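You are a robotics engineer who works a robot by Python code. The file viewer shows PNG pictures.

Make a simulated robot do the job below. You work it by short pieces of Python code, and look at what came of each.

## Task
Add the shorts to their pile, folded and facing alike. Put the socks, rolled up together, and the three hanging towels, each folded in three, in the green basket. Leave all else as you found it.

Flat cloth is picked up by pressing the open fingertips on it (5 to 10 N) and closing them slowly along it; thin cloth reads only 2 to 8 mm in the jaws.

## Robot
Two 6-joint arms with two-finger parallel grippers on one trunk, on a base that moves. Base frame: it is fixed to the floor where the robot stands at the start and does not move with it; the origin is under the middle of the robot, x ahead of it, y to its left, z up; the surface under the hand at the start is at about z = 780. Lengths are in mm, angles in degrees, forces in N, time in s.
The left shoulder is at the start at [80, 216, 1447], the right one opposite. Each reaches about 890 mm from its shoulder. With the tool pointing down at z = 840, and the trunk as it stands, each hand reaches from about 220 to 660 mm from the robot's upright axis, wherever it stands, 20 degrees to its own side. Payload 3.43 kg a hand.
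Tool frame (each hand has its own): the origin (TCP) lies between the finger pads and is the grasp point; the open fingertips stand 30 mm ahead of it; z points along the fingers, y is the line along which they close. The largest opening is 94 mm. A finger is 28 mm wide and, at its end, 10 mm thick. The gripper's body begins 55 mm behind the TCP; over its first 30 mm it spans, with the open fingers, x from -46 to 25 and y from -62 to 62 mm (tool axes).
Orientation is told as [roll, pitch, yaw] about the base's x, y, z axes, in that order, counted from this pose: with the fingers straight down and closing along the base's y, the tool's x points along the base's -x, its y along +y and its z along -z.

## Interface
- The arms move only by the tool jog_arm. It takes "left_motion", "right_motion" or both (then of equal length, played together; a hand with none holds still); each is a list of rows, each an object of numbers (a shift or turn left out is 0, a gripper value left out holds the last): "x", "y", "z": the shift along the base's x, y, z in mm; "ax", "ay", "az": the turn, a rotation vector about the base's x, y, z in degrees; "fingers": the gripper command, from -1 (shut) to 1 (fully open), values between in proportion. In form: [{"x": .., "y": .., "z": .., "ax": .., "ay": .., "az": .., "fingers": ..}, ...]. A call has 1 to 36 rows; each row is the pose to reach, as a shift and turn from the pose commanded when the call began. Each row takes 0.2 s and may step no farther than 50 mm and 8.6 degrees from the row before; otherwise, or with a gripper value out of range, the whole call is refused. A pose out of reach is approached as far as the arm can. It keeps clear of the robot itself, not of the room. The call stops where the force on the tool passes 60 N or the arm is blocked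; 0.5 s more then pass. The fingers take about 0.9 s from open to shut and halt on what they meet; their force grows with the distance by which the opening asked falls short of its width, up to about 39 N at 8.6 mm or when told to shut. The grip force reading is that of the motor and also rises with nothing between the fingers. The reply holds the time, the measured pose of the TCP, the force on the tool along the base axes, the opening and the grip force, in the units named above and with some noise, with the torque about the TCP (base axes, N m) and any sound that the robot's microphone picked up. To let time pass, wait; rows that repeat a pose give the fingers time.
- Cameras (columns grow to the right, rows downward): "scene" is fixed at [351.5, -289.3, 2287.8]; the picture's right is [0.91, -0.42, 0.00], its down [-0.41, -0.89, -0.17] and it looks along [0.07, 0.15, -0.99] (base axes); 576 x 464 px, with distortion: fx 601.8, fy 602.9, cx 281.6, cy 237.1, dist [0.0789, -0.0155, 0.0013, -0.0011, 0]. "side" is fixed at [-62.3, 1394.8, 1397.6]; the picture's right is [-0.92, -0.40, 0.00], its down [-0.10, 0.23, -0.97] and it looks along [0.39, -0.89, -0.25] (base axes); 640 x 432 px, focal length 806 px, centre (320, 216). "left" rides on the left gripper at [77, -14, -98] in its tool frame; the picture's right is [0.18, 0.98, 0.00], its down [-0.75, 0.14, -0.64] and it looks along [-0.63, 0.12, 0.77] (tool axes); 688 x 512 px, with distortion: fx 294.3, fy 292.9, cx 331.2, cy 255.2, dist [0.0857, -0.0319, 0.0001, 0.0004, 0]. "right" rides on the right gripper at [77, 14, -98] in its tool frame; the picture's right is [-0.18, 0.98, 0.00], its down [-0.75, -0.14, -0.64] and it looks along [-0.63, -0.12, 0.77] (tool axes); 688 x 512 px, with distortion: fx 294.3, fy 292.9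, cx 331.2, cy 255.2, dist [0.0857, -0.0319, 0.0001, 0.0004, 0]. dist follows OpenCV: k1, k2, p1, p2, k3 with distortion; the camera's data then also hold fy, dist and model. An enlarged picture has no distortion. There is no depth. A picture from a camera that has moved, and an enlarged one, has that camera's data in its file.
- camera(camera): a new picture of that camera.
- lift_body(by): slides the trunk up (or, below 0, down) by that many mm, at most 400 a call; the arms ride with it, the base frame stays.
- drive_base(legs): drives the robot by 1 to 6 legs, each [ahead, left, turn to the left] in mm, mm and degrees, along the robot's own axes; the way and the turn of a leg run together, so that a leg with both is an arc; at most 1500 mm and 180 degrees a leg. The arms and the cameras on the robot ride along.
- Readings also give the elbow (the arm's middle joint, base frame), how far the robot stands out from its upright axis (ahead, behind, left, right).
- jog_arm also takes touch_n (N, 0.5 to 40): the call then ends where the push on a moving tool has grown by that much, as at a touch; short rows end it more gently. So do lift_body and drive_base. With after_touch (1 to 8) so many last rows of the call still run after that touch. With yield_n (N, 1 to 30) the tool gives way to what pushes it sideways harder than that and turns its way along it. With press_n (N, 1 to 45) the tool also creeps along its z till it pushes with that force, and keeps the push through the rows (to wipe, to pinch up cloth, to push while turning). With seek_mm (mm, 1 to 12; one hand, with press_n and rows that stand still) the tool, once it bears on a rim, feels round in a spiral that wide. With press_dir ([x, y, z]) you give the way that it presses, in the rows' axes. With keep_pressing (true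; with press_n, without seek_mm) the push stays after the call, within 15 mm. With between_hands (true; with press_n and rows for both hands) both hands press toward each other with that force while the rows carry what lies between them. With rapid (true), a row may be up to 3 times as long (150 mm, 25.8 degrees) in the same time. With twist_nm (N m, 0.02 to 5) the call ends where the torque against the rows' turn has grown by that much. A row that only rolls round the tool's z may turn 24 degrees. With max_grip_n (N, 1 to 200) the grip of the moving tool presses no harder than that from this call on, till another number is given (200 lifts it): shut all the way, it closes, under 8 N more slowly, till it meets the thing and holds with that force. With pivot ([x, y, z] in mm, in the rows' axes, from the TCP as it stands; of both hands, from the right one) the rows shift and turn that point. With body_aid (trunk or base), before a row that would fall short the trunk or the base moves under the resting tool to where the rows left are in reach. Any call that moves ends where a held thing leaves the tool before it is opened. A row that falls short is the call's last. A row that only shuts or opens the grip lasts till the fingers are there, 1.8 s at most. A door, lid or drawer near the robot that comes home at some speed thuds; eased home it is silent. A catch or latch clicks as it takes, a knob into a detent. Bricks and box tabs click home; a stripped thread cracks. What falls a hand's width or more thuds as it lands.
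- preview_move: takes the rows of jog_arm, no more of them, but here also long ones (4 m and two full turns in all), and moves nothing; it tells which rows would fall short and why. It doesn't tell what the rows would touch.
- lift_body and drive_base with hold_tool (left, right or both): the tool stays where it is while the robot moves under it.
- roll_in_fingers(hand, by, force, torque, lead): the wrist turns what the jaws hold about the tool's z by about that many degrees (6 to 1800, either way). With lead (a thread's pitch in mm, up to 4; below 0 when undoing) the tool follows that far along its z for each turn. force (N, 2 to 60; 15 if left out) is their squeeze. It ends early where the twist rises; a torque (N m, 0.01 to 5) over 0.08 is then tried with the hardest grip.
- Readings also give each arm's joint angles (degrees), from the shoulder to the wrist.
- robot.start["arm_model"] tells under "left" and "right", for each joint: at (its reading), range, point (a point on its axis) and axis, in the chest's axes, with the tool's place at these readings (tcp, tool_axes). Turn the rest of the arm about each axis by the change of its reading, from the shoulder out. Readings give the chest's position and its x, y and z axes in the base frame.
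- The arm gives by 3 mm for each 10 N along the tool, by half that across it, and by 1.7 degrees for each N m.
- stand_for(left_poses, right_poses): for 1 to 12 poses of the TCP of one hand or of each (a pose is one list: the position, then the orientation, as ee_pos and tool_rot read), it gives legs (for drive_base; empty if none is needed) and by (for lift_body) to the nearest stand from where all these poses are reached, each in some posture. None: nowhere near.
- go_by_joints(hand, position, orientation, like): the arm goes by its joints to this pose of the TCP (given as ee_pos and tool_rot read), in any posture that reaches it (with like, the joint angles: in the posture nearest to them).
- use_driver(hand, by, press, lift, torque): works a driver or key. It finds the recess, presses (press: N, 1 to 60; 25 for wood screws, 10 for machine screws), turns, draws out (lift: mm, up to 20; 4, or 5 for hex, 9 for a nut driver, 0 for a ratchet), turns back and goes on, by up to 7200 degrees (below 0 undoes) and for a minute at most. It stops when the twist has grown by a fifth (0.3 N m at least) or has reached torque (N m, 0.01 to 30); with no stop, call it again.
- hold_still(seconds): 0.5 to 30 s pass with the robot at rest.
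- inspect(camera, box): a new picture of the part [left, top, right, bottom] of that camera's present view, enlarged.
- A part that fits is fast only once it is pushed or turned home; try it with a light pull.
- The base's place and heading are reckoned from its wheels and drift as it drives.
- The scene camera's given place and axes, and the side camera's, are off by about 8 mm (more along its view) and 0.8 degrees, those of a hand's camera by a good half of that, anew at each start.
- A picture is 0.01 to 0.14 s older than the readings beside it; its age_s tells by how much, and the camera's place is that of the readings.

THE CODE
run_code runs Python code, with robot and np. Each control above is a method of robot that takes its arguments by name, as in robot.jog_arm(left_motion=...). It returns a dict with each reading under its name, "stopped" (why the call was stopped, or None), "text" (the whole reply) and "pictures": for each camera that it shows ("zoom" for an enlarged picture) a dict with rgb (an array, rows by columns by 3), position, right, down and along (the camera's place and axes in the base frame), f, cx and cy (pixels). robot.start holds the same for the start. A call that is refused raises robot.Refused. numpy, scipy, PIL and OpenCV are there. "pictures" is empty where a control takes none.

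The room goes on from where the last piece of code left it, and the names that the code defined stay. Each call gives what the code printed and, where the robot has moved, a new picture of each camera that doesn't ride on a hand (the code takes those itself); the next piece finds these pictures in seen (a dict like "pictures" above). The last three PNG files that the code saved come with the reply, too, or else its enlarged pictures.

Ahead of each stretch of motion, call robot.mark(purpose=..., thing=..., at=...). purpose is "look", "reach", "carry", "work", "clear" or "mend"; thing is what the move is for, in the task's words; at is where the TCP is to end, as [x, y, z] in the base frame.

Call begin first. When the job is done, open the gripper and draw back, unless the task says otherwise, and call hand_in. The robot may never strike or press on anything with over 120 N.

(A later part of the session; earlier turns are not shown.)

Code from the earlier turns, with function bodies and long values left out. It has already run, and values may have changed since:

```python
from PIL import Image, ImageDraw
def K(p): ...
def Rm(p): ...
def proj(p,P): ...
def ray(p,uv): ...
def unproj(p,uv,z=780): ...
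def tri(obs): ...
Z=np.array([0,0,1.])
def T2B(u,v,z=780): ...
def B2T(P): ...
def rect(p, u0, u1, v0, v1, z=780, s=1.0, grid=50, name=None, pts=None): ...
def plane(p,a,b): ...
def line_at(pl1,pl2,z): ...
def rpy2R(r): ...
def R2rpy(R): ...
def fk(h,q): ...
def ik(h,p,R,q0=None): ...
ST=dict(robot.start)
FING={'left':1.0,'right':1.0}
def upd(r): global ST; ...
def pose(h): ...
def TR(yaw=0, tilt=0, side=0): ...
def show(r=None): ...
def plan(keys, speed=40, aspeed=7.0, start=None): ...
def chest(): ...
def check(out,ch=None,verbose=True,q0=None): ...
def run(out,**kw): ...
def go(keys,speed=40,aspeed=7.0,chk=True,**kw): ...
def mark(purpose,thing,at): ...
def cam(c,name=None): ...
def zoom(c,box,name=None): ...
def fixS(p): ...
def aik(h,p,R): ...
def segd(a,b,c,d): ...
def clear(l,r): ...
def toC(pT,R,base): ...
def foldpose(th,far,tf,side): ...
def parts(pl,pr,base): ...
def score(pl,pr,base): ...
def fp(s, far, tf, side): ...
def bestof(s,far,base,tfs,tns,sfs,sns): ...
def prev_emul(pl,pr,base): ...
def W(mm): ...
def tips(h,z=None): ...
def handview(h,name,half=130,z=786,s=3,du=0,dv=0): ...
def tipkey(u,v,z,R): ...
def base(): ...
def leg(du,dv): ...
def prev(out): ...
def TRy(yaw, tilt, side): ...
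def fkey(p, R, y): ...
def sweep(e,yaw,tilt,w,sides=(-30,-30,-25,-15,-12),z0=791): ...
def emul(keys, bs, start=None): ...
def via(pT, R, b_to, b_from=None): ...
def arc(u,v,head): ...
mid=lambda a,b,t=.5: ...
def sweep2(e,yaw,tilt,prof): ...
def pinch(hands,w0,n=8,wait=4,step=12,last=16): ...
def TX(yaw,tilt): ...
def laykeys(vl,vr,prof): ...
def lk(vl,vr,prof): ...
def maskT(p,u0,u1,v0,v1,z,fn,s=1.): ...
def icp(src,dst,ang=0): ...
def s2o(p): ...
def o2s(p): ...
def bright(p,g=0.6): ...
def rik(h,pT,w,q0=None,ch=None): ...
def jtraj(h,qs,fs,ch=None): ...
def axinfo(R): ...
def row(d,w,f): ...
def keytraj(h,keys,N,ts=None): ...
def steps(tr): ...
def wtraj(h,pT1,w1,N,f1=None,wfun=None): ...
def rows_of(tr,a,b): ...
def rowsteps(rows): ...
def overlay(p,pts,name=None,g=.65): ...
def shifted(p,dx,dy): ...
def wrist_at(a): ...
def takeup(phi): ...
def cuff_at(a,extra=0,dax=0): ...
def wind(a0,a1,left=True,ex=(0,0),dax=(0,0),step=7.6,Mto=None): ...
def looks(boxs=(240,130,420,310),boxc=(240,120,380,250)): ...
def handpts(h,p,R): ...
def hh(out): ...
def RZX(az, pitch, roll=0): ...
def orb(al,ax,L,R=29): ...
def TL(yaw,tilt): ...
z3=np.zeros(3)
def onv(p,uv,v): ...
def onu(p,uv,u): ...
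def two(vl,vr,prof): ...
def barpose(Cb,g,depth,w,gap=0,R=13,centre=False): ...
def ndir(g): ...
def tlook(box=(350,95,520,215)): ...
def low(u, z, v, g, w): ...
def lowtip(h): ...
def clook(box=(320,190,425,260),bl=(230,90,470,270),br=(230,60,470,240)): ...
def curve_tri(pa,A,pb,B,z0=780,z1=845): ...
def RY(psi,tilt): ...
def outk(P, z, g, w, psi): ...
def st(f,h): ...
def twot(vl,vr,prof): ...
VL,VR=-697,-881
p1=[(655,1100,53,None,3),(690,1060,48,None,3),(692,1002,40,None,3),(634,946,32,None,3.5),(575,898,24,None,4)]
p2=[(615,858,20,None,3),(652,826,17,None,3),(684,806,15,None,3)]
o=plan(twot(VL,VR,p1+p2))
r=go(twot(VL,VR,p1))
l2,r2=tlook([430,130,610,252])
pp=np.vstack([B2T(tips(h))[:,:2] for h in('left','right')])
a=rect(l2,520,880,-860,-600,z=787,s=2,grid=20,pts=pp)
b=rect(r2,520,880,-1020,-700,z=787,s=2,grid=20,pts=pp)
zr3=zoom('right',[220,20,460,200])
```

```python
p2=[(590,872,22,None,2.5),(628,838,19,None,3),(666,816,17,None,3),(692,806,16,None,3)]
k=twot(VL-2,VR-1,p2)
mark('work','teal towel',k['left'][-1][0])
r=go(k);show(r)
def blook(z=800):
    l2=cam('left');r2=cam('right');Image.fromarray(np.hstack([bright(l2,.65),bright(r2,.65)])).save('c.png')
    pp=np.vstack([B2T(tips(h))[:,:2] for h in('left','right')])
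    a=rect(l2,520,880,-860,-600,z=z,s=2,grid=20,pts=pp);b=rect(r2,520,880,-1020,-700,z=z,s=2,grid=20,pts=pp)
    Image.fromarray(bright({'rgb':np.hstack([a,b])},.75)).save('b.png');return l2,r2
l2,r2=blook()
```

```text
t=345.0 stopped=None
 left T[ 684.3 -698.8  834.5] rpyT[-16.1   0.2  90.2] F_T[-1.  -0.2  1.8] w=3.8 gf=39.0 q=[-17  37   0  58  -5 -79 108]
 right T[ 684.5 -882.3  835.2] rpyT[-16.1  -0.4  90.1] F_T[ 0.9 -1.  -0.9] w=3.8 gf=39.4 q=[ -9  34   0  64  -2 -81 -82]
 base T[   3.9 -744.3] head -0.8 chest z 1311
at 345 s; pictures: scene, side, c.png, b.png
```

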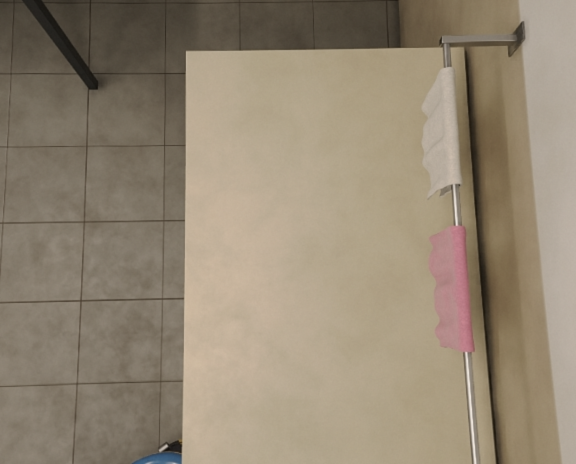

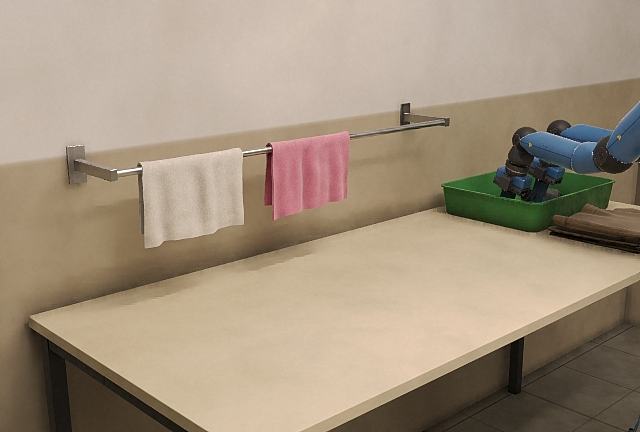

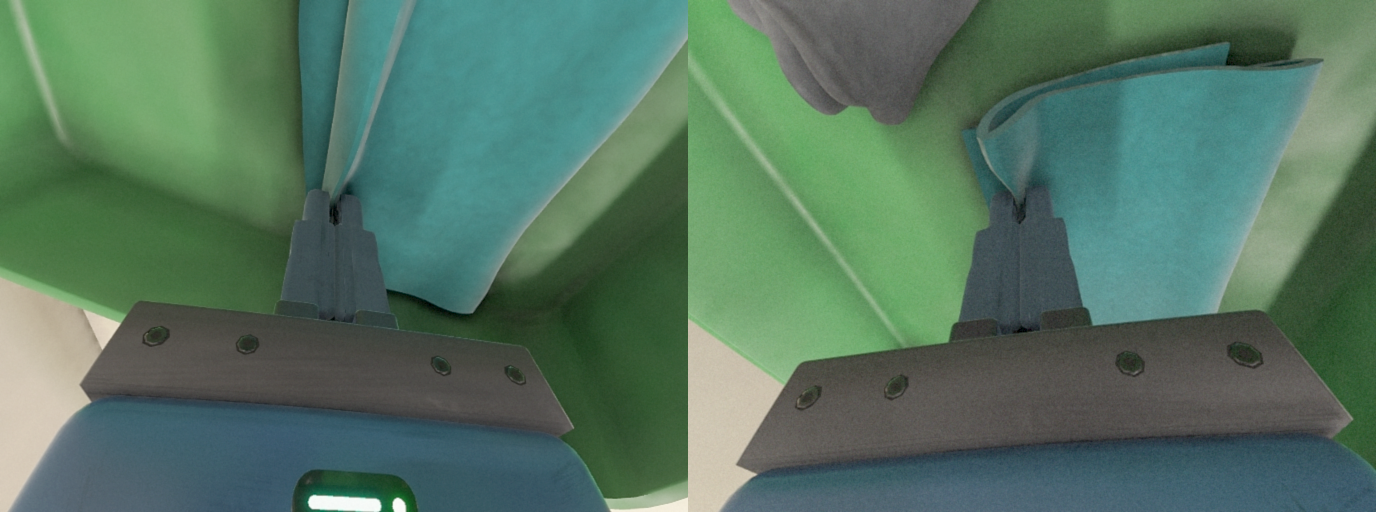

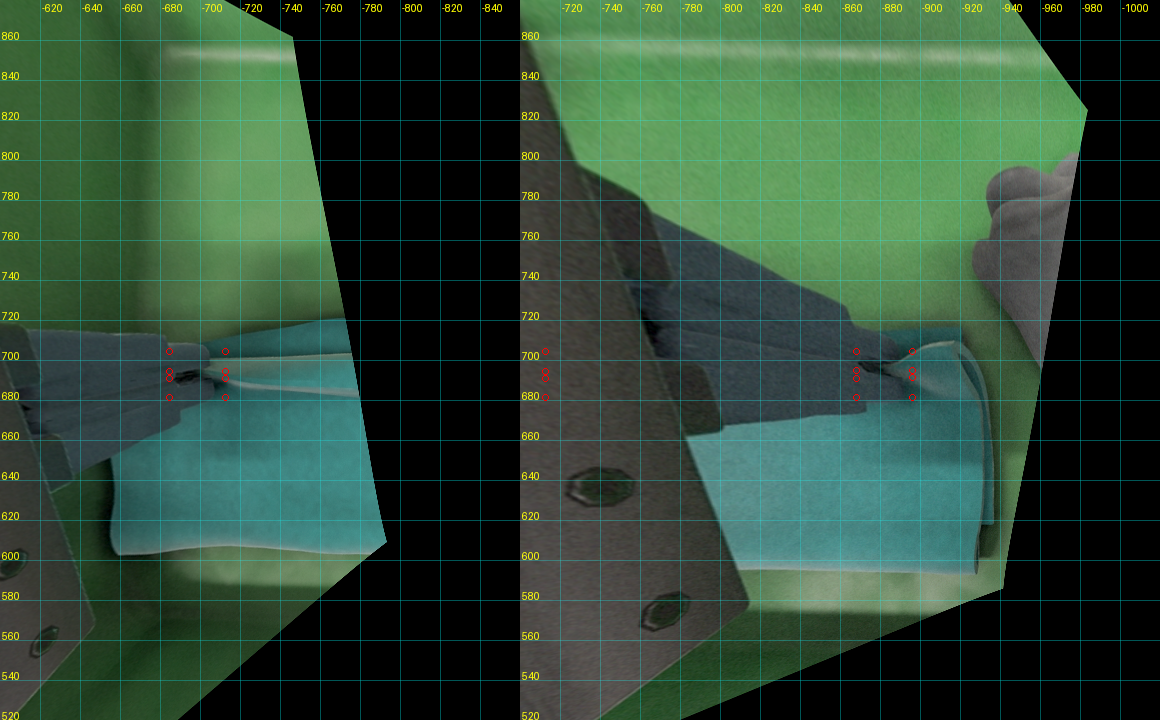

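```python
k=twot(VL-2,VR-1,[(693,806,16,W(24),2.5),(698,809,16,W(26),1.5),(712,826,18,W(28),2),(700,900,28,W(40),2.5),(670,960,42,W(60),2)])
mark('clear','teal towel',k['left'][-1][0])
r=go(k);show(r);l2,r2=blook()
zr3=zoom('right',[330,20,570,240]);Image.fromarray(bright(zr3,.6)).save('a.png')
```

```text
t=348.3 stopped=None
 left T[ 649.6 -699.2  982.6] rpyT[-41.7   0.1  90.2] F_T[-3.2 -0.   1.8] w=60.0 gf=0.1 q=[-21  22   0 101 -14 -84 108]
 right T[ 648.9 -882.1  981.9] rpyT[-41.9   0.1  89.9] F_T[ 1.9 -2.3  0.8] w=60.4 gf=0.0 q=[-11  20   0 106  -7 -84 -81]
 base T[   3.9 -744.2] head -0.8 chest z 1311
at 348 s; pictures: scene, side, c.png, b.png, a.png
```

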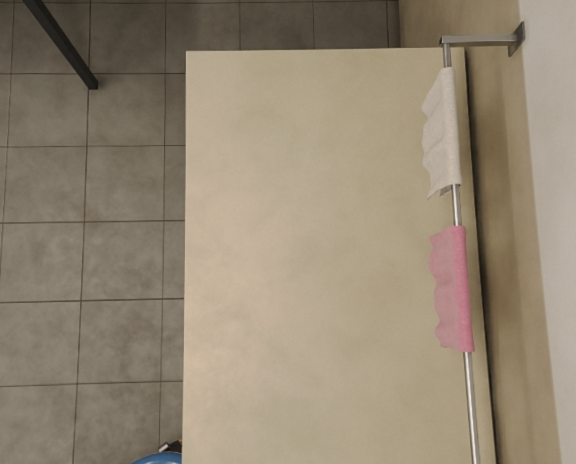

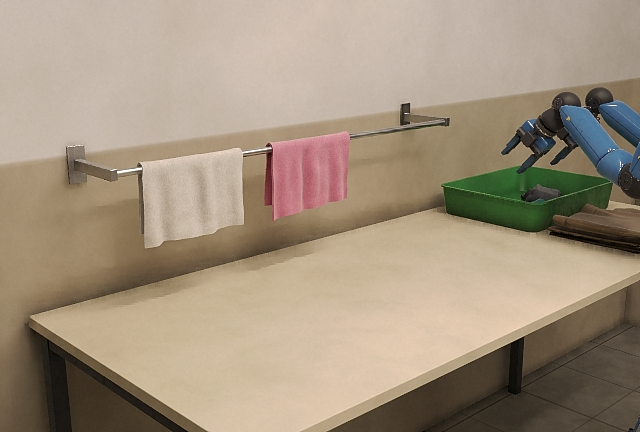

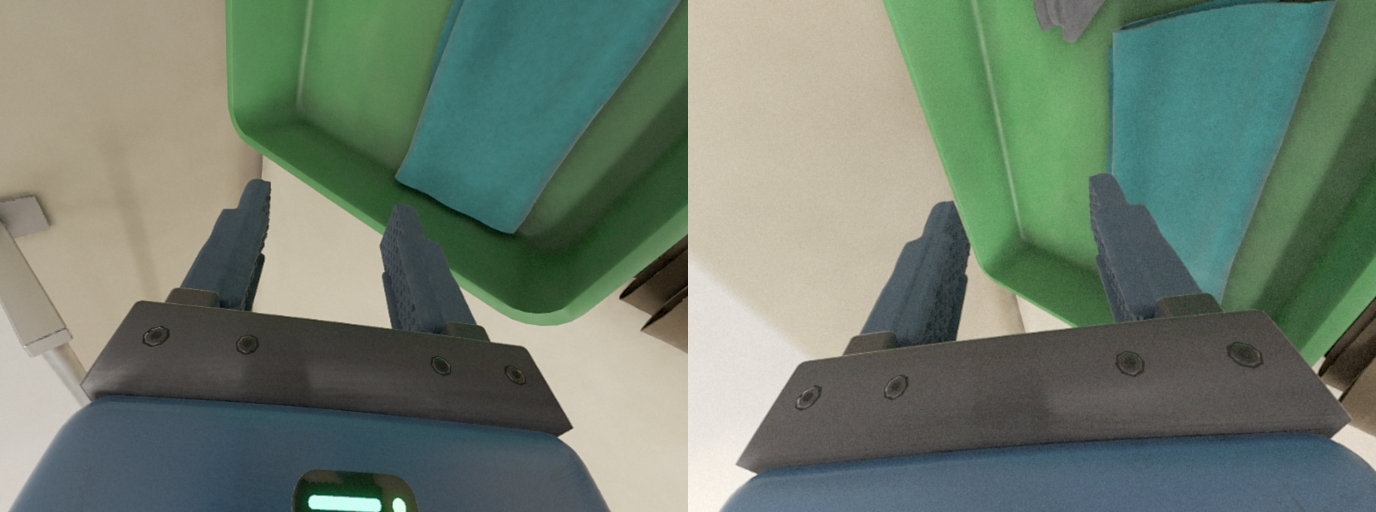

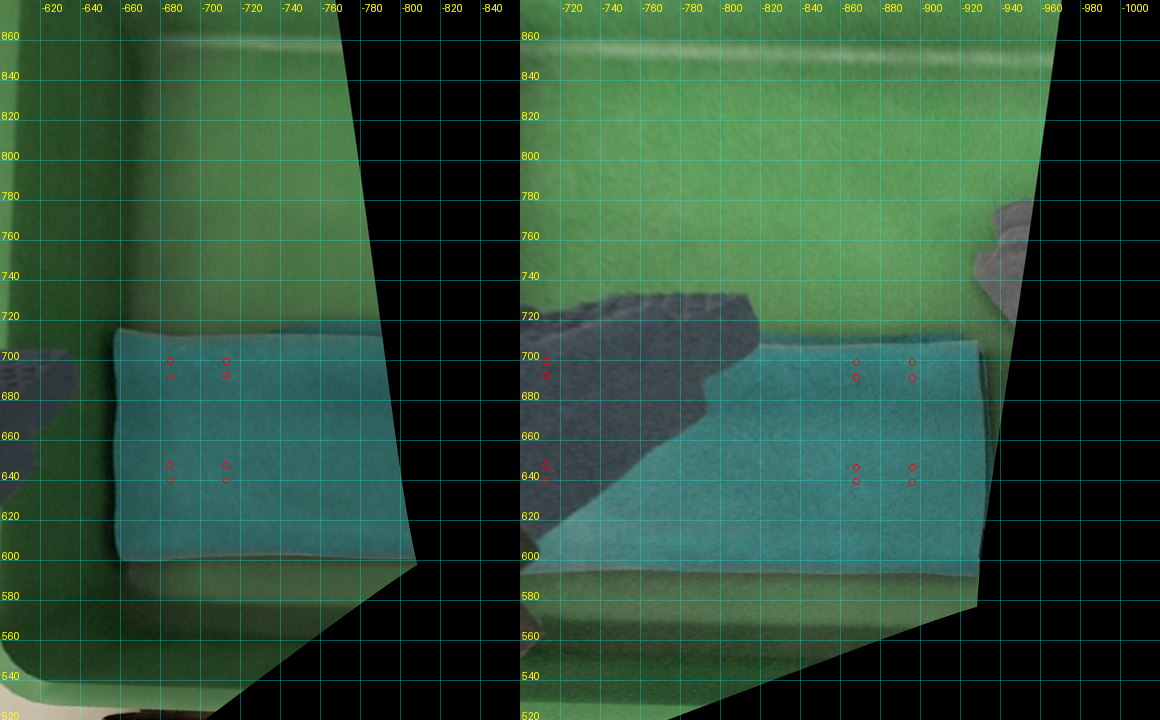

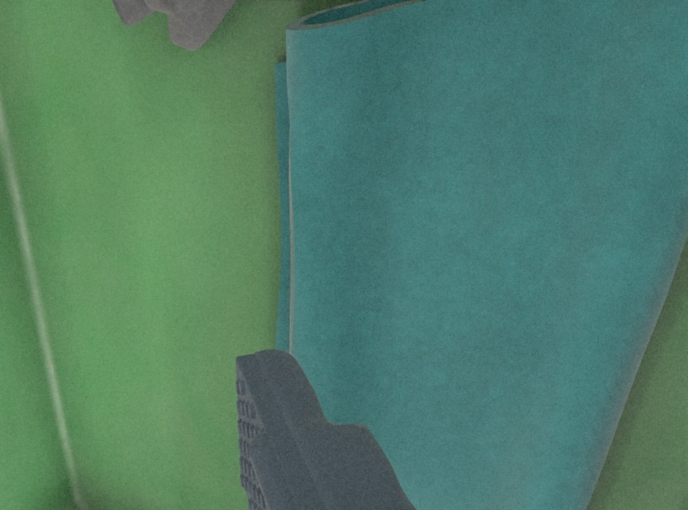

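```python
mark('reach','pink towel',(660,30,982))
r=upd(robot.drive_base(legs=[arc(15,-35,0)]));show(r)
sc=fixS(cam('scene'));rect(sc,700,900,-250,500,z=1090,s=1.8,grid=20,name='b.png')
zs=zoom('side',[230,110,400,225]);Image.fromarray(bright(zs,.85)).resize((1280,864),Image.LANCZOS).save('a.png')
l2=cam('left');r2=cam('right');Image.fromarray(np.hstack([bright(l2,.8),bright(r2,.8)])).save('c.png')
```

```text
t=352.9 stopped=None
 left T[652.7  -3.4 982.9] rpyT[-41.7   0.1  90.5] F_T[-2.3 -0.5  4.2] w=60.0 gf=0.1 q=[-21  22   0 101 -14 -84 108]
 right T[ 653.  -186.1  982.4] rpyT[-41.9   0.1  90.2] F_T[ 1.5 -2.1 -0.2] w=60.4 gf=0.1 q=[-11  20   0 106  -7 -84 -81]
 base T[  7.8 -52.9] head -0.1 chest z 1311
at 353 s; pictures: scene, side, b.png, a.png, c.png
```

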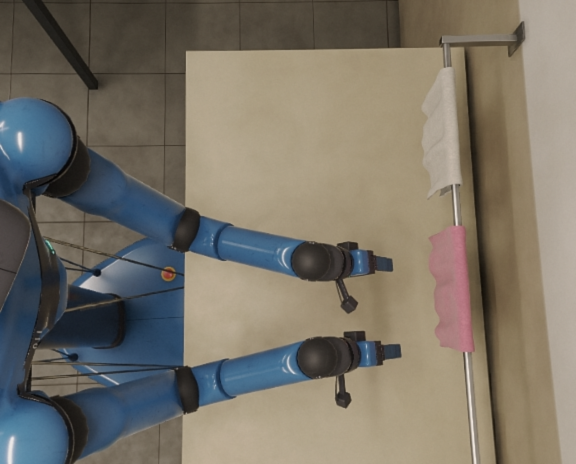

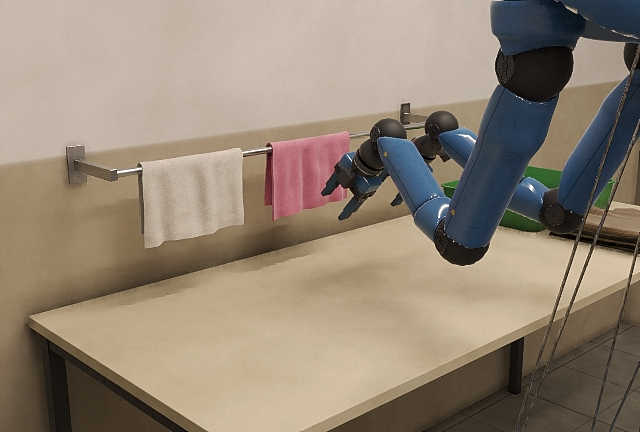

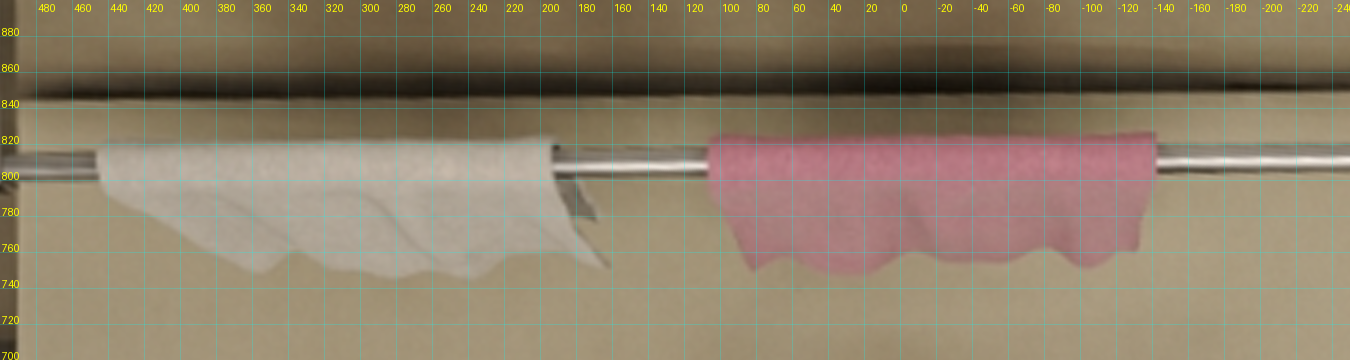

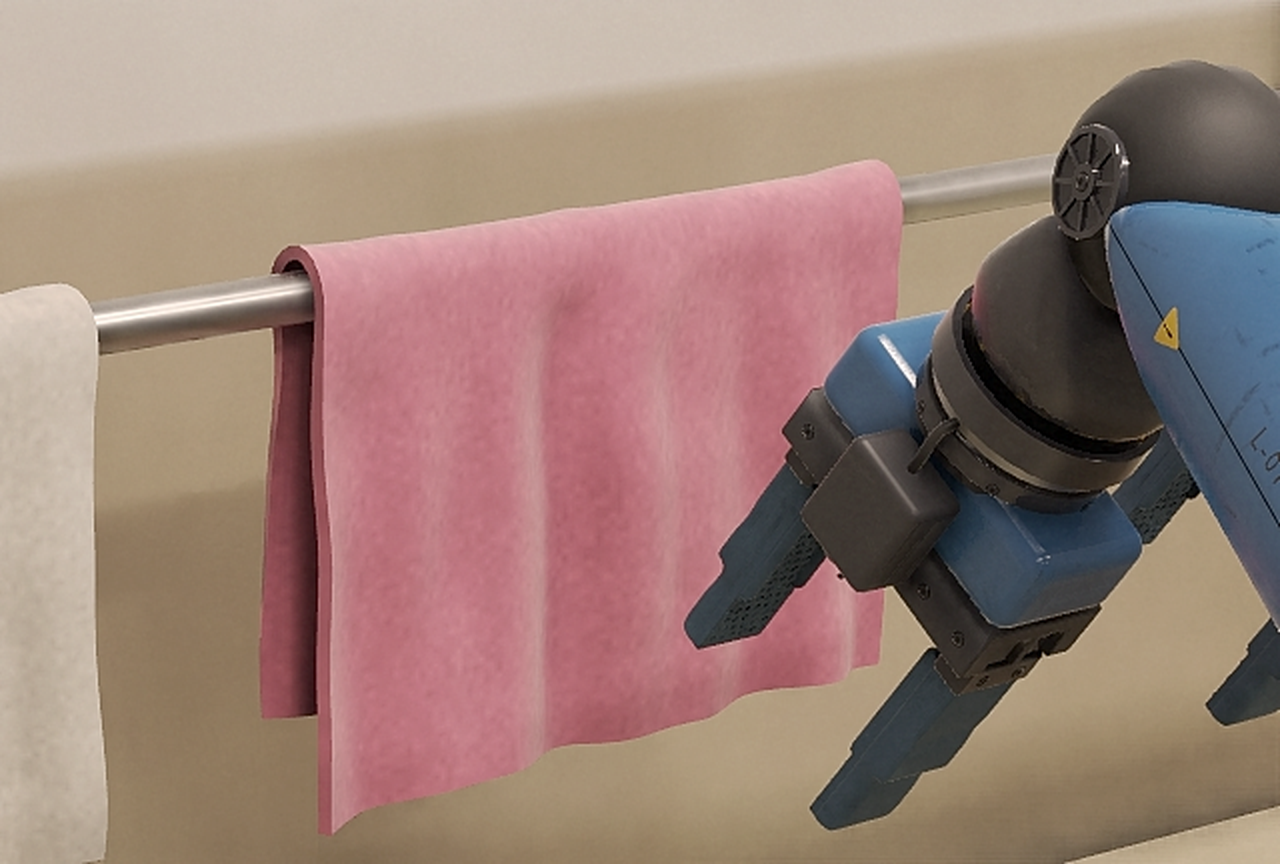

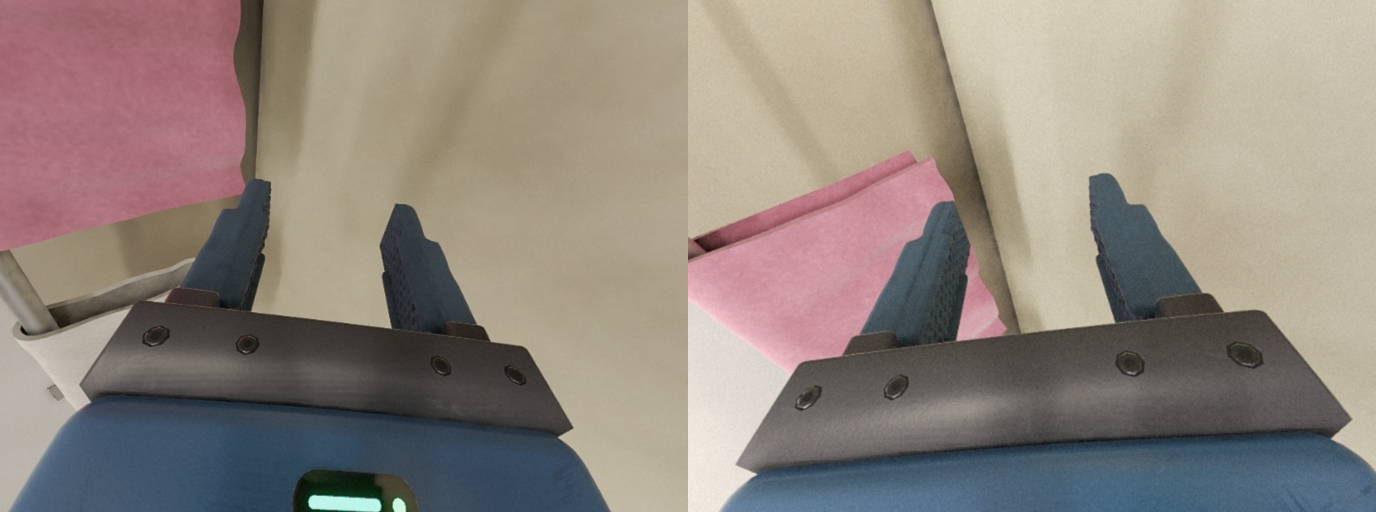

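```python
def uptip(h):
    T=B2T(tips(h));i=np.argsort(-T[:,0])[:4];return T[i]
for h in('left','right'): print(h,np.round(uptip(h),1).tolist())
zt=uptip('left')[:,2].mean()
zsc=fixS(zoom('scene',[330,230,430,380])) if False else sc
rect(sc,620,740,-230,80,z=zt,s=4,grid=20,name='b.png',pts=np.vstack([uptip(h)[:,:2] for h in('left','right')]))
for nm,uv in(('top',(296,244)),('front',(325,835)),('back',(263,717)),('bar',(296,298))): print(nm,np.round(onv(zs,np.array(uv)/2,106),1))
for nm,uv in(('top',(878,160)),('front',(877,665))): print(nm,np.round(onv(zs,np.array(uv)/2,-142),1))
for nm,uv in(('front',(933-688,157)),('back',(910-688,151)),('bar',(697-688,245))): print(nm,np.round(onu(r2,uv,{'front':800,'back':828,'bar':815}[nm]),1))
print(np.round(onu(l2,(0,275),815),1),np.round(onu(l2,(35,320),815),1),np.round(onu(l2,(243,194),800),1))
```

```text
left [[702.7, -17.0, 987.1], [702.4, 11.0, 987.1], [695.2, -17.0, 980.5], [695.0, 11.0, 980.4]]
right [[703.0, -199.9, 986.9], [702.9, -171.9, 986.9], [695.6, -199.9, 980.3], [695.5, -171.9, 980.2]]
top [ 804.6  106.  1094.7]
front [794.9 106.  910.2]
back [825.1 106.  942.5]
bar [ 805.1  106.  1078. ]
top [ 806.5 -142.  1095.1]
front [ 804.9 -142.   923.3]
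front [ 800.  -182.5  927.7]
back [ 828. -185.  931.]
bar [ 815.  -189.9 1076.1]
[ 815.    85.2 1078.6] [ 815.   130.5 1077.3] [800.   65.1 920.3]
at 353 s; pictures: b.png
```

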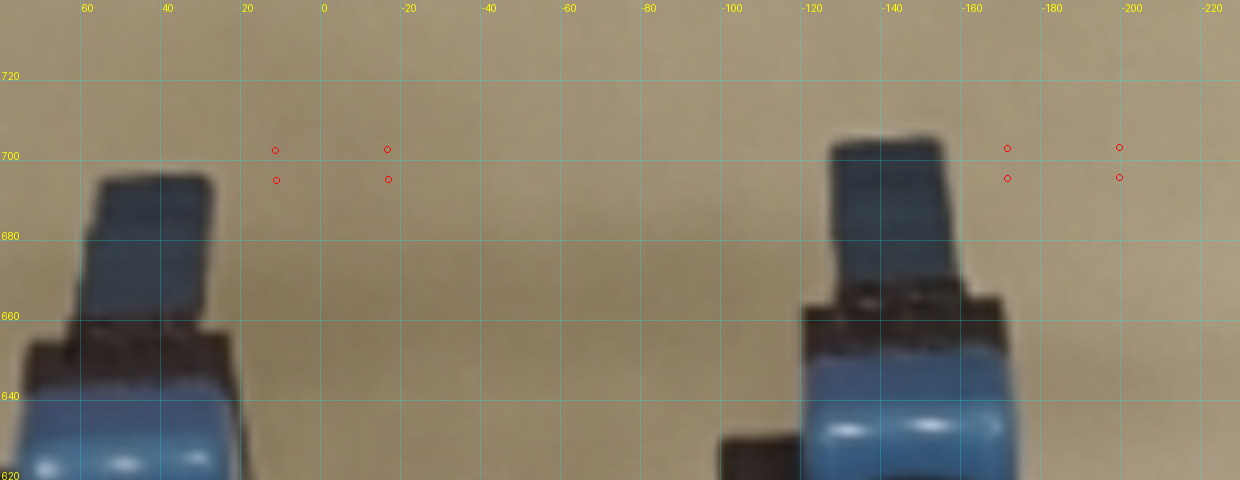

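```python
def bark(C,psi,g,depth,w,off,f=None):
    # C=(u,v,z) bar centre at the hand; off = distance of the tool's centre line from the bar centre along n
    a=np.radians(g);s=np.radians(psi);A=np.array([np.cos(s),np.sin(s),0]);Zz=np.array([0,0,1.])
    e=np.cos(a)*A-np.sin(a)*Zz;n=np.sin(a)*A+np.cos(a)*Zz
    return (tuple(np.array(C)+off*n+(depth-30)*e),RY(psi,90-g),W(w) if f is None else f)
psi=-2.5;G=45
CB={'left':(817.7,22,1079.),'right':(809.8,-158,1079.)}
D0={'left':56,'right':63}
keys={h:[((CB[h][0]-105,CB[h][1]-4,1082),RY(psi,45),W(85)),bark(CB[h],psi,G,-8,94,22-47)] for h in CB}
k2={h:keys[h]+[bark(CB[h],psi,G,D0[h],94,20-47),bark(CB[h],psi,G,5,94,0),bark(CB[h],psi,G,-40,94,0),((700,CB[h][1],1150),RY(psi,55),1)] for h in CB}
o2=plan(k2);check(o2);print(hh(o2),prev(o2))
mark('reach','pink towel',keys['left'][-1][0])
r=go(keys,speed=35);show(r)
l2,r2=tlook([240,90,420,212])
```

```text
left rows 12 ik err max 0.0 at 4 qmin [-21.  23.   0.  66. -14. -90.  98.] qmax [-13.  48.   0. 107.  -8. -69. 108.] elbow zmin 990
right rows 12 ik err max 0.0 at 4 qmin [-15.  20.   0.  67. -14. -92. -81.] qmax [-11.  47.   0. 108.  -7. -70. -76.] elbow zmin 982
arm-arm min 180 at 4
[36. 37. 36. 34. 33. 34. 34. 35. 34. 34. 34. 34. 34.] every row is in reach
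t=355.1 stopped=None
 left T[ 774.6   23.3 1086.4] rpyT[-44.8   0.1  87.7] F_T[-1.7  0.2  0.6] w=93.9 gf=0.0 q=[-13  44   0  83  -8 -82  99]
 right T[ 767.5 -156.5 1086.4] rpyT[-45.1   0.2  87.5] F_T[ 1.4 -1.8  0. ] w=93.9 gf=0.0 q=[-13  42   0  85 -11 -83 -78]
 base T[  7.9 -52.9] head -0.1 chest z 1311
at 355 s; pictures: scene, side, a.png, c.png
```

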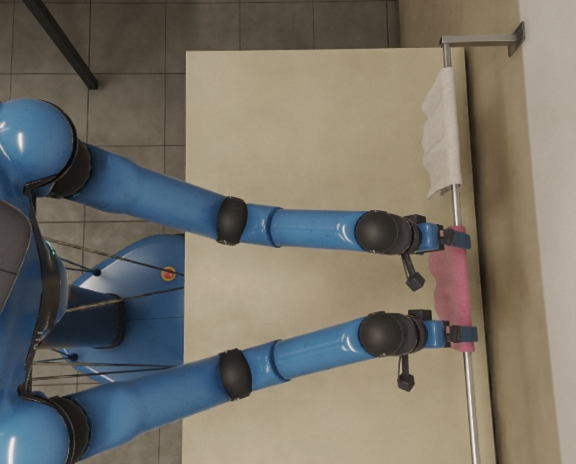

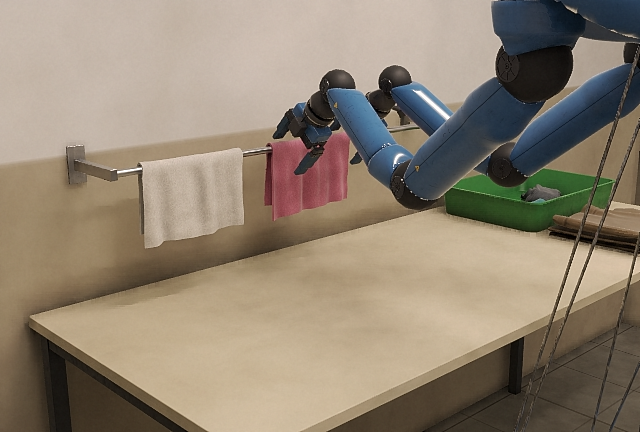

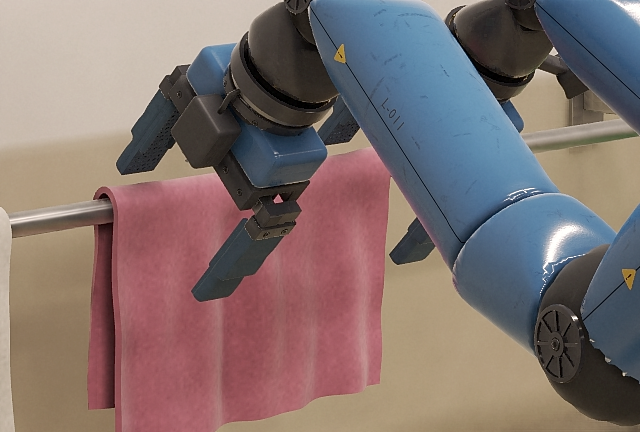

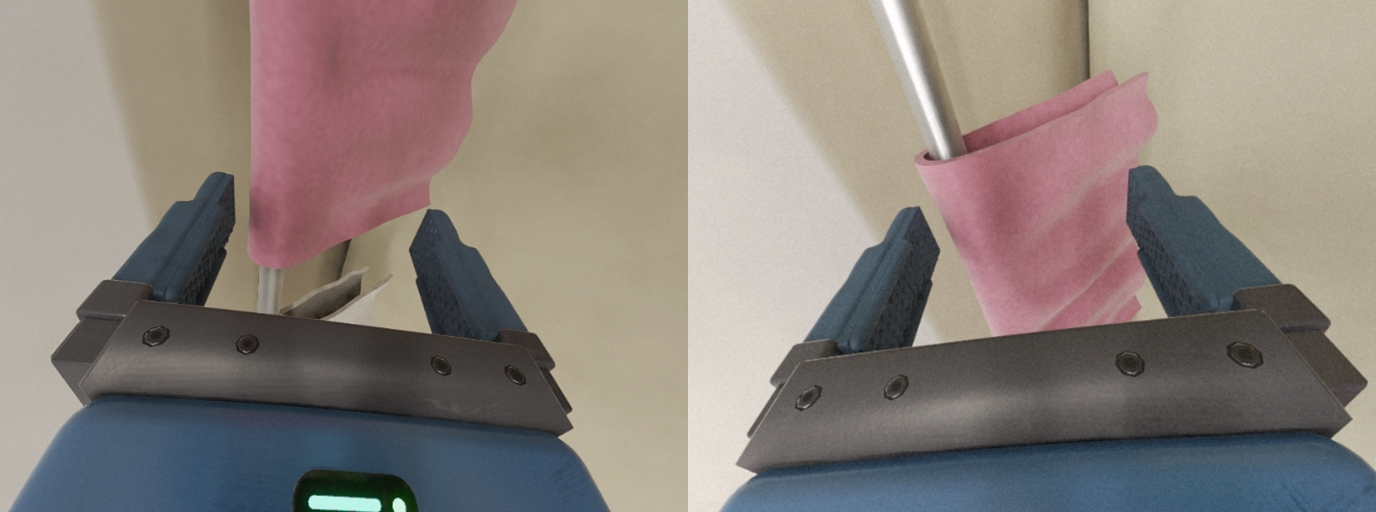

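```python
def onz(p,uv,z):
    d=ray(p,uv)[0];o=np.array(p['position']);return B2T(o+d*(z-o[2])/d[2])
def barpts(l,r_,Lp,Rp,z=1078):
    for p,Q in((l,Lp),(r_,Rp)):
        for q in Q: print(q,np.round(onz(p,q,z),1))
zl=zoom('left',[220,220,340,320]);zr_=zoom('right',[160,0,340,200])
Image.fromarray(np.hstack([bright(zl,.8)[:500],bright(zr_,.8)[:500]])).save('c.png');print(zl['rgb'].shape,zr_['rgb'].shape)
barpts(l2,r2,[(269.5,275),(269,305)],[(890-688,8),(918-688,80),(947-688,150)])
print(np.round(onu(r2,(1147-688,72),797),1),np.round(onu(r2,(1111-688,71),822),1))
```

```text
(510, 688, 3) (510, 688, 3)
(269.5, 275) [ 826.2   83.2 1078. ]
(269, 305) [ 825.3  111.4 1078. ]
(202, 8) [ 820.4 -241.4 1078. ]
(230, 80) [ 819.8 -218.8 1078. ]
(259, 150) [ 817.3 -190.2 1078. ]
[ 797.  -184.6  931.5] [ 822.  -187.7  933.3]
at 355 s; pictures: c.png
```

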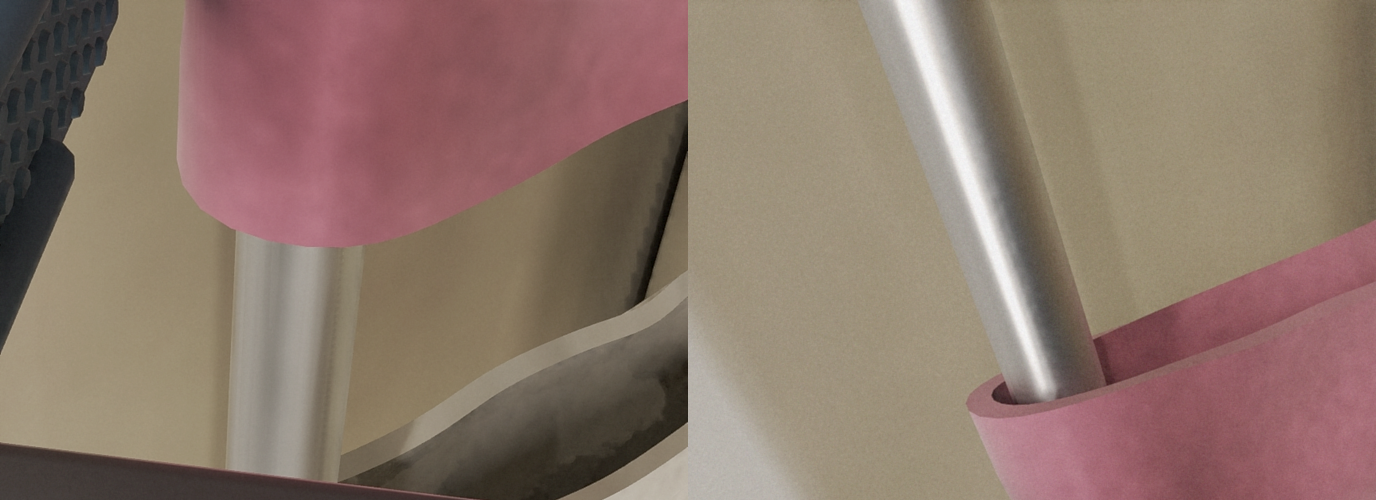

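```python
zc=zoom('scene',[400,190,520,380]);Image.fromarray(bright(zc,.8)).resize((zc['rgb'].shape[1]*2,zc['rgb'].shape[0]*2),Image.LANCZOS).save('a.png')
sc=fixS(cam('scene'))
a=rect(sc,760,860,-190,150,z=1079,s=4,grid=10);b=rect(sc,760,860,-190,150,z=1105,s=4,grid=10)
Image.fromarray(np.vstack([a,b])).save('b.png')
for h in('left','right'): print(h,np.round(uptip(h),1).tolist())
```

```text
left [[836.7, 34.9, 1105.2], [835.6, 6.9, 1105.3], [829.6, 35.2, 1098.2], [828.5, 7.2, 1098.2]]
right [[829.5, -145.2, 1105.5], [828.3, -173.1, 1105.6], [822.5, -144.9, 1098.4], [821.2, -172.8, 1098.5]]
at 355 s; pictures: a.png, b.png
```

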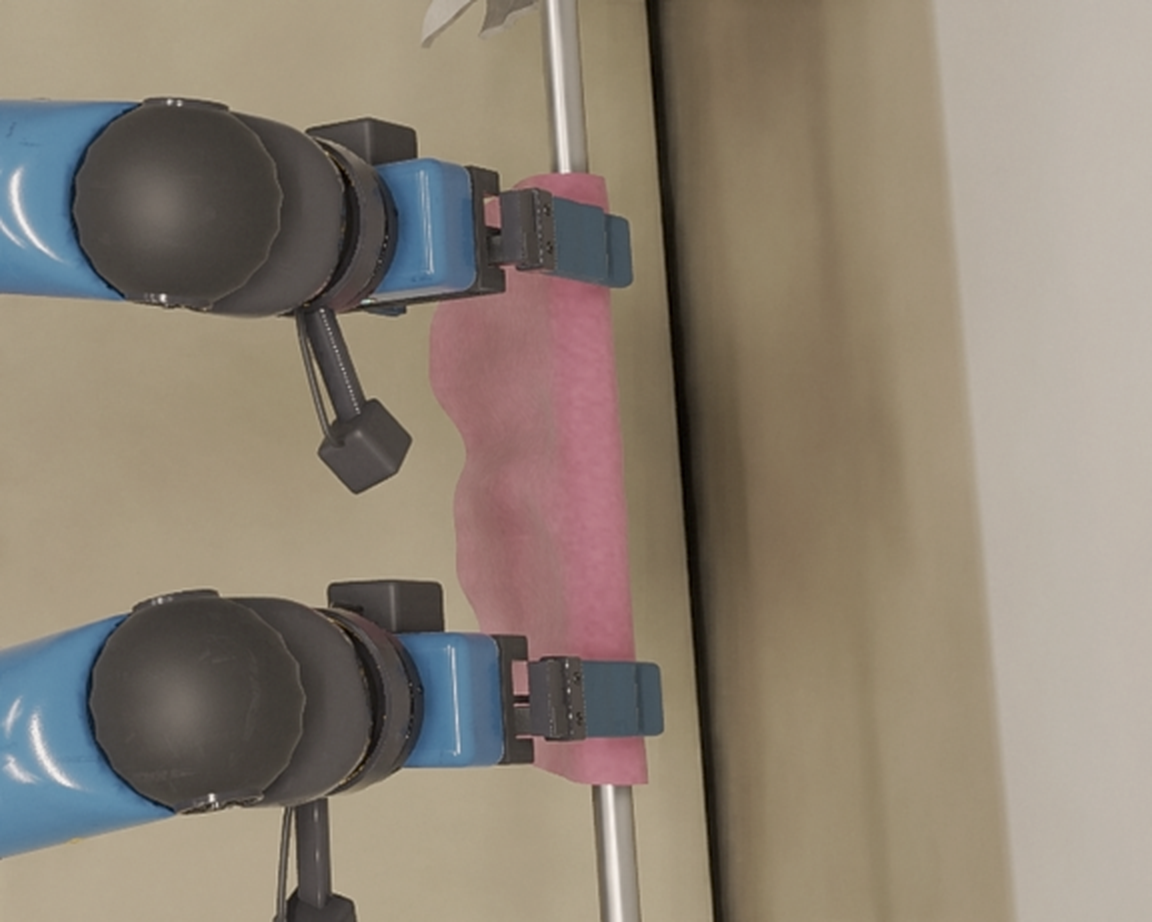

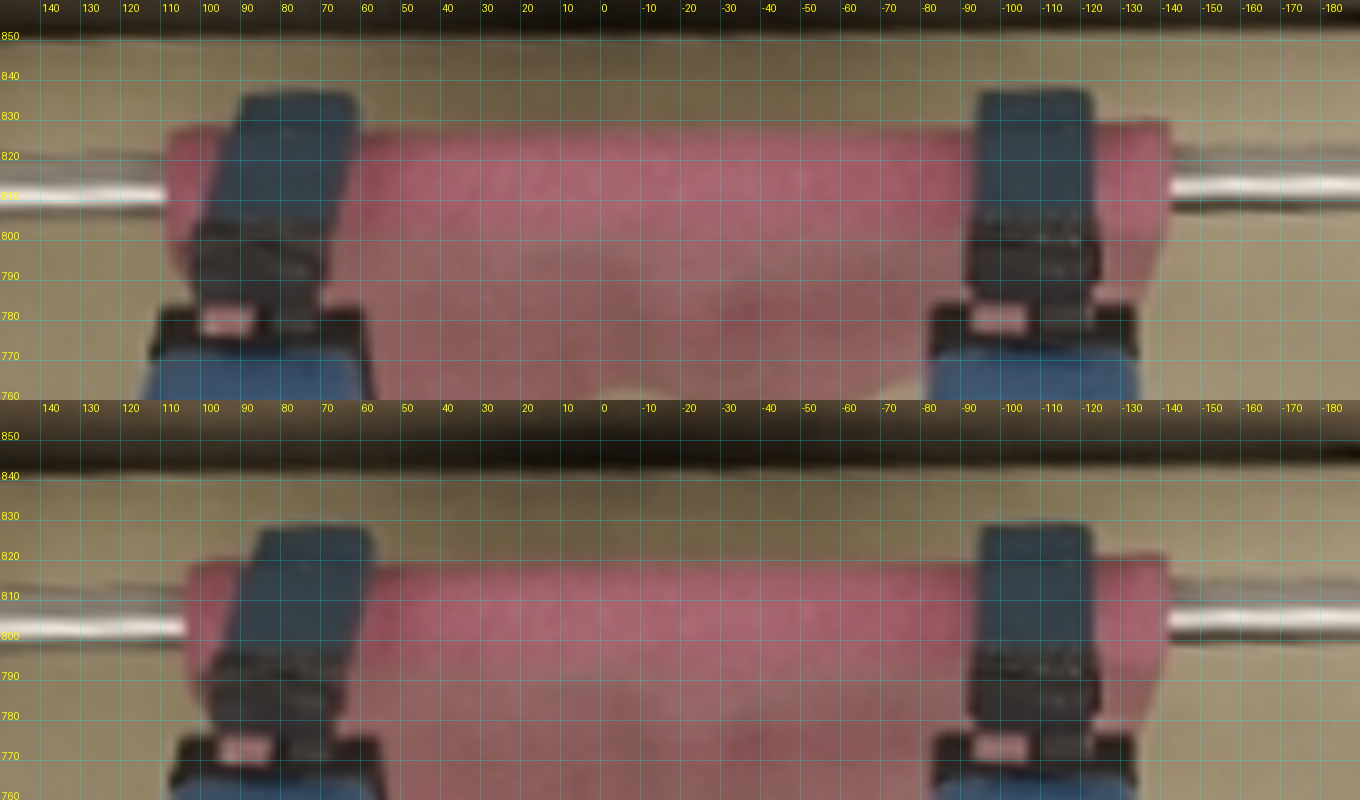

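```python
CB={'left':(820,21,1078.5),'right':(814.5,-159,1078.5)};psi=-2.0
D0={'left':57,'right':63}
keys={h:[bark(CB[h],psi,G,25,94,21-47)+(2,),bark(CB[h],psi,G,D0[h],94,18-47)+(3,)] for h in CB}
mark('reach','pink towel',keys['left'][-1][0])
r=go(keys,speed=25)
rows=[dict(fingers=-1.)]
r=upd(robot.jog_arm(left_motion=rows,right_motion=rows,max_grip_n=9));FING.update(left=-1.,right=-1.);show(r)
def bardepth(h):
    p,R=pose(h);d=T2B(*CB[h])-p;n=R[:,1]*np.sign(R[2,1]);return round(30-d@R[:,2],1),round(-d@n,1),round(-d@n+ST[h+'_width']/2,1)
print([bardepth(h) for h in CB])
l2,r2=tlook([240,90,420,212])
```

```text
t=358.9 stopped=None
 left T[ 821.5   21.5 1043.5] rpyT[-45.1  -0.1  87.7] F_T[11.7  0.1 10.6] w=74.9 gf=7.1 q=[-12  48   0  65  -8 -69 100]
 right T[ 819.9 -159.5 1040. ] rpyT[-44.7  -0.4  88.1] F_T[ 9.5 -2.   7.2] w=73.0 gf=5.7 q=[-11  48   0  66  -9 -70 -77]
 base T[  8.  -52.9] head -0.1 chest z 1311
[(np.float64(55.8), np.float64(-23.7), np.float64(13.7)), (np.float64(61.2), np.float64(-23.2), np.float64(13.3))]
at 359 s; pictures: scene, side, a.png, c.png
```

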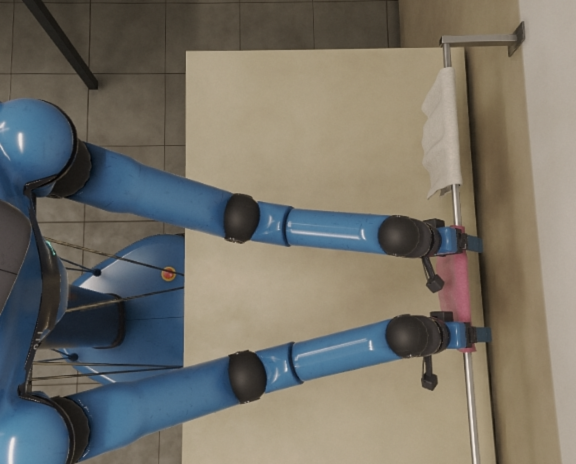

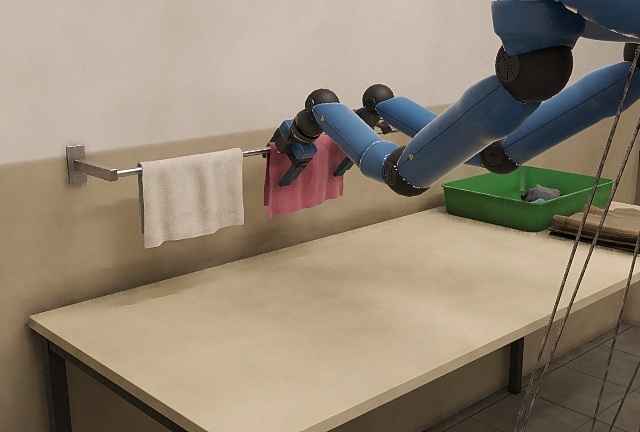

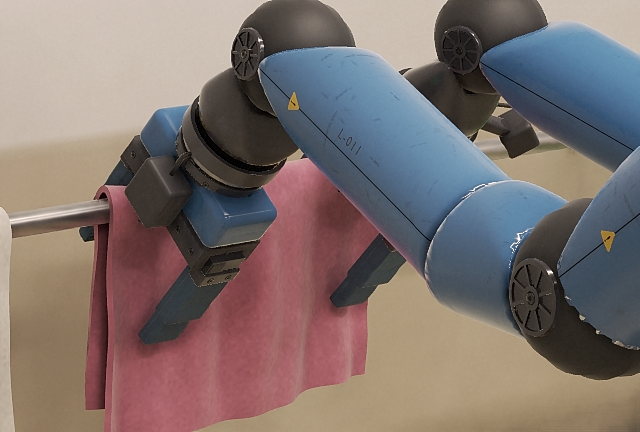

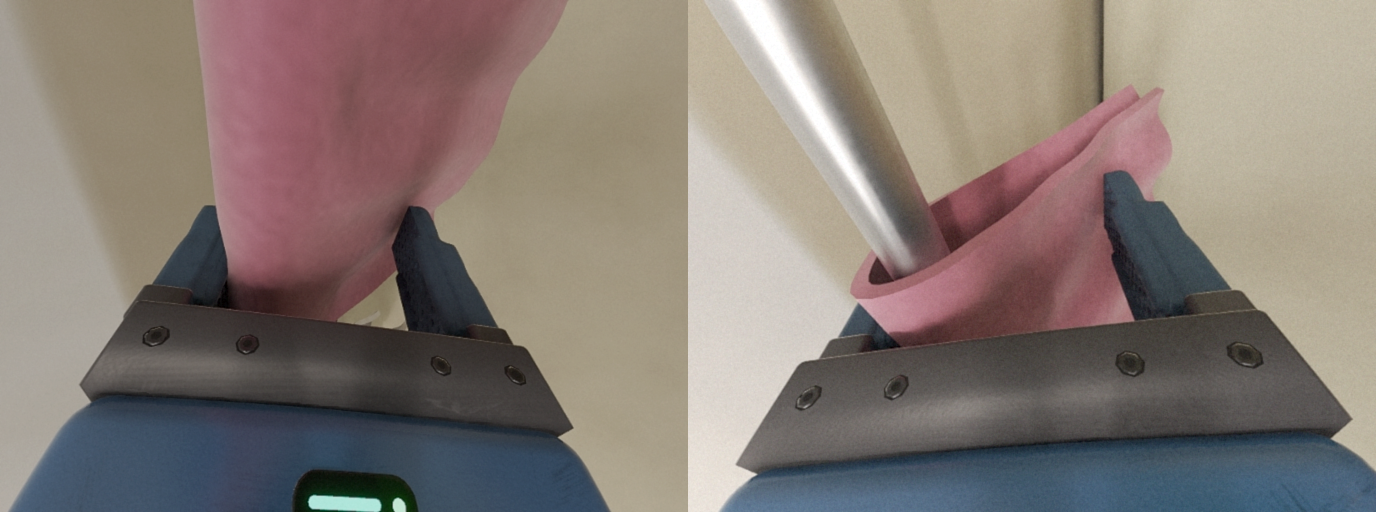

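```python
def nevec(psi,g):
    a=np.radians(g);s=np.radians(psi);A=T2B(np.cos(s),np.sin(s),0);return np.sin(a)*A+np.cos(a)*Z,np.cos(a)*A-np.sin(a)*Z
n_,e_=nevec(psi,G)
sf=[.04,.13,.26,.41,.56,.70,.82,.92,.98,1,1,1,1,1,1];nn=[0,0,0,0,1,3,6,9.5,13,16.5,20,23.5,27,29.5,30.5]
S={'left':52,'right':58}
mark('work','pink towel',bark(CB['left'],psi,G,4,25,1.5)[0])
r=upd(robot.jog_arm(**{h+'_motion':[row(-e_*S[h]*a+n_*b,z3,-1.) for a,b in zip(sf,nn)] for h in S}));show(r)
print([bardepth(h) for h in CB])
l2,r2=tlook([240,100,400,240])
```

```text
t=361.1 stopped=stopped in row 8 (right hand): the held thing left the tool; the commanded pose is now the measured one
 left T[ 791.8   22.2 1078.8] rpyT[-45.3   0.   87.8] F_T[-0.1 -0.4  0.7] w=66.5 gf=0.6 q=[-13  45   0  77  -8 -78 100]
 right T[ 786.2 -158.4 1079.7] rpyT[-44.7  -0.4  88.1] F_T[ 2.4 -2.4 -1. ] w=66.9 gf=0.6 q=[-12  45   0  79 -10 -80 -78]
 base T[  7.6 -53. ] head -0.1 chest z 1311
[(np.float64(9.7), np.float64(-19.6), np.float64(13.6)), (np.float64(9.3), np.float64(-19.2), np.float64(14.2))]
at 361 s; pictures: scene, side, a.png, c.png
```

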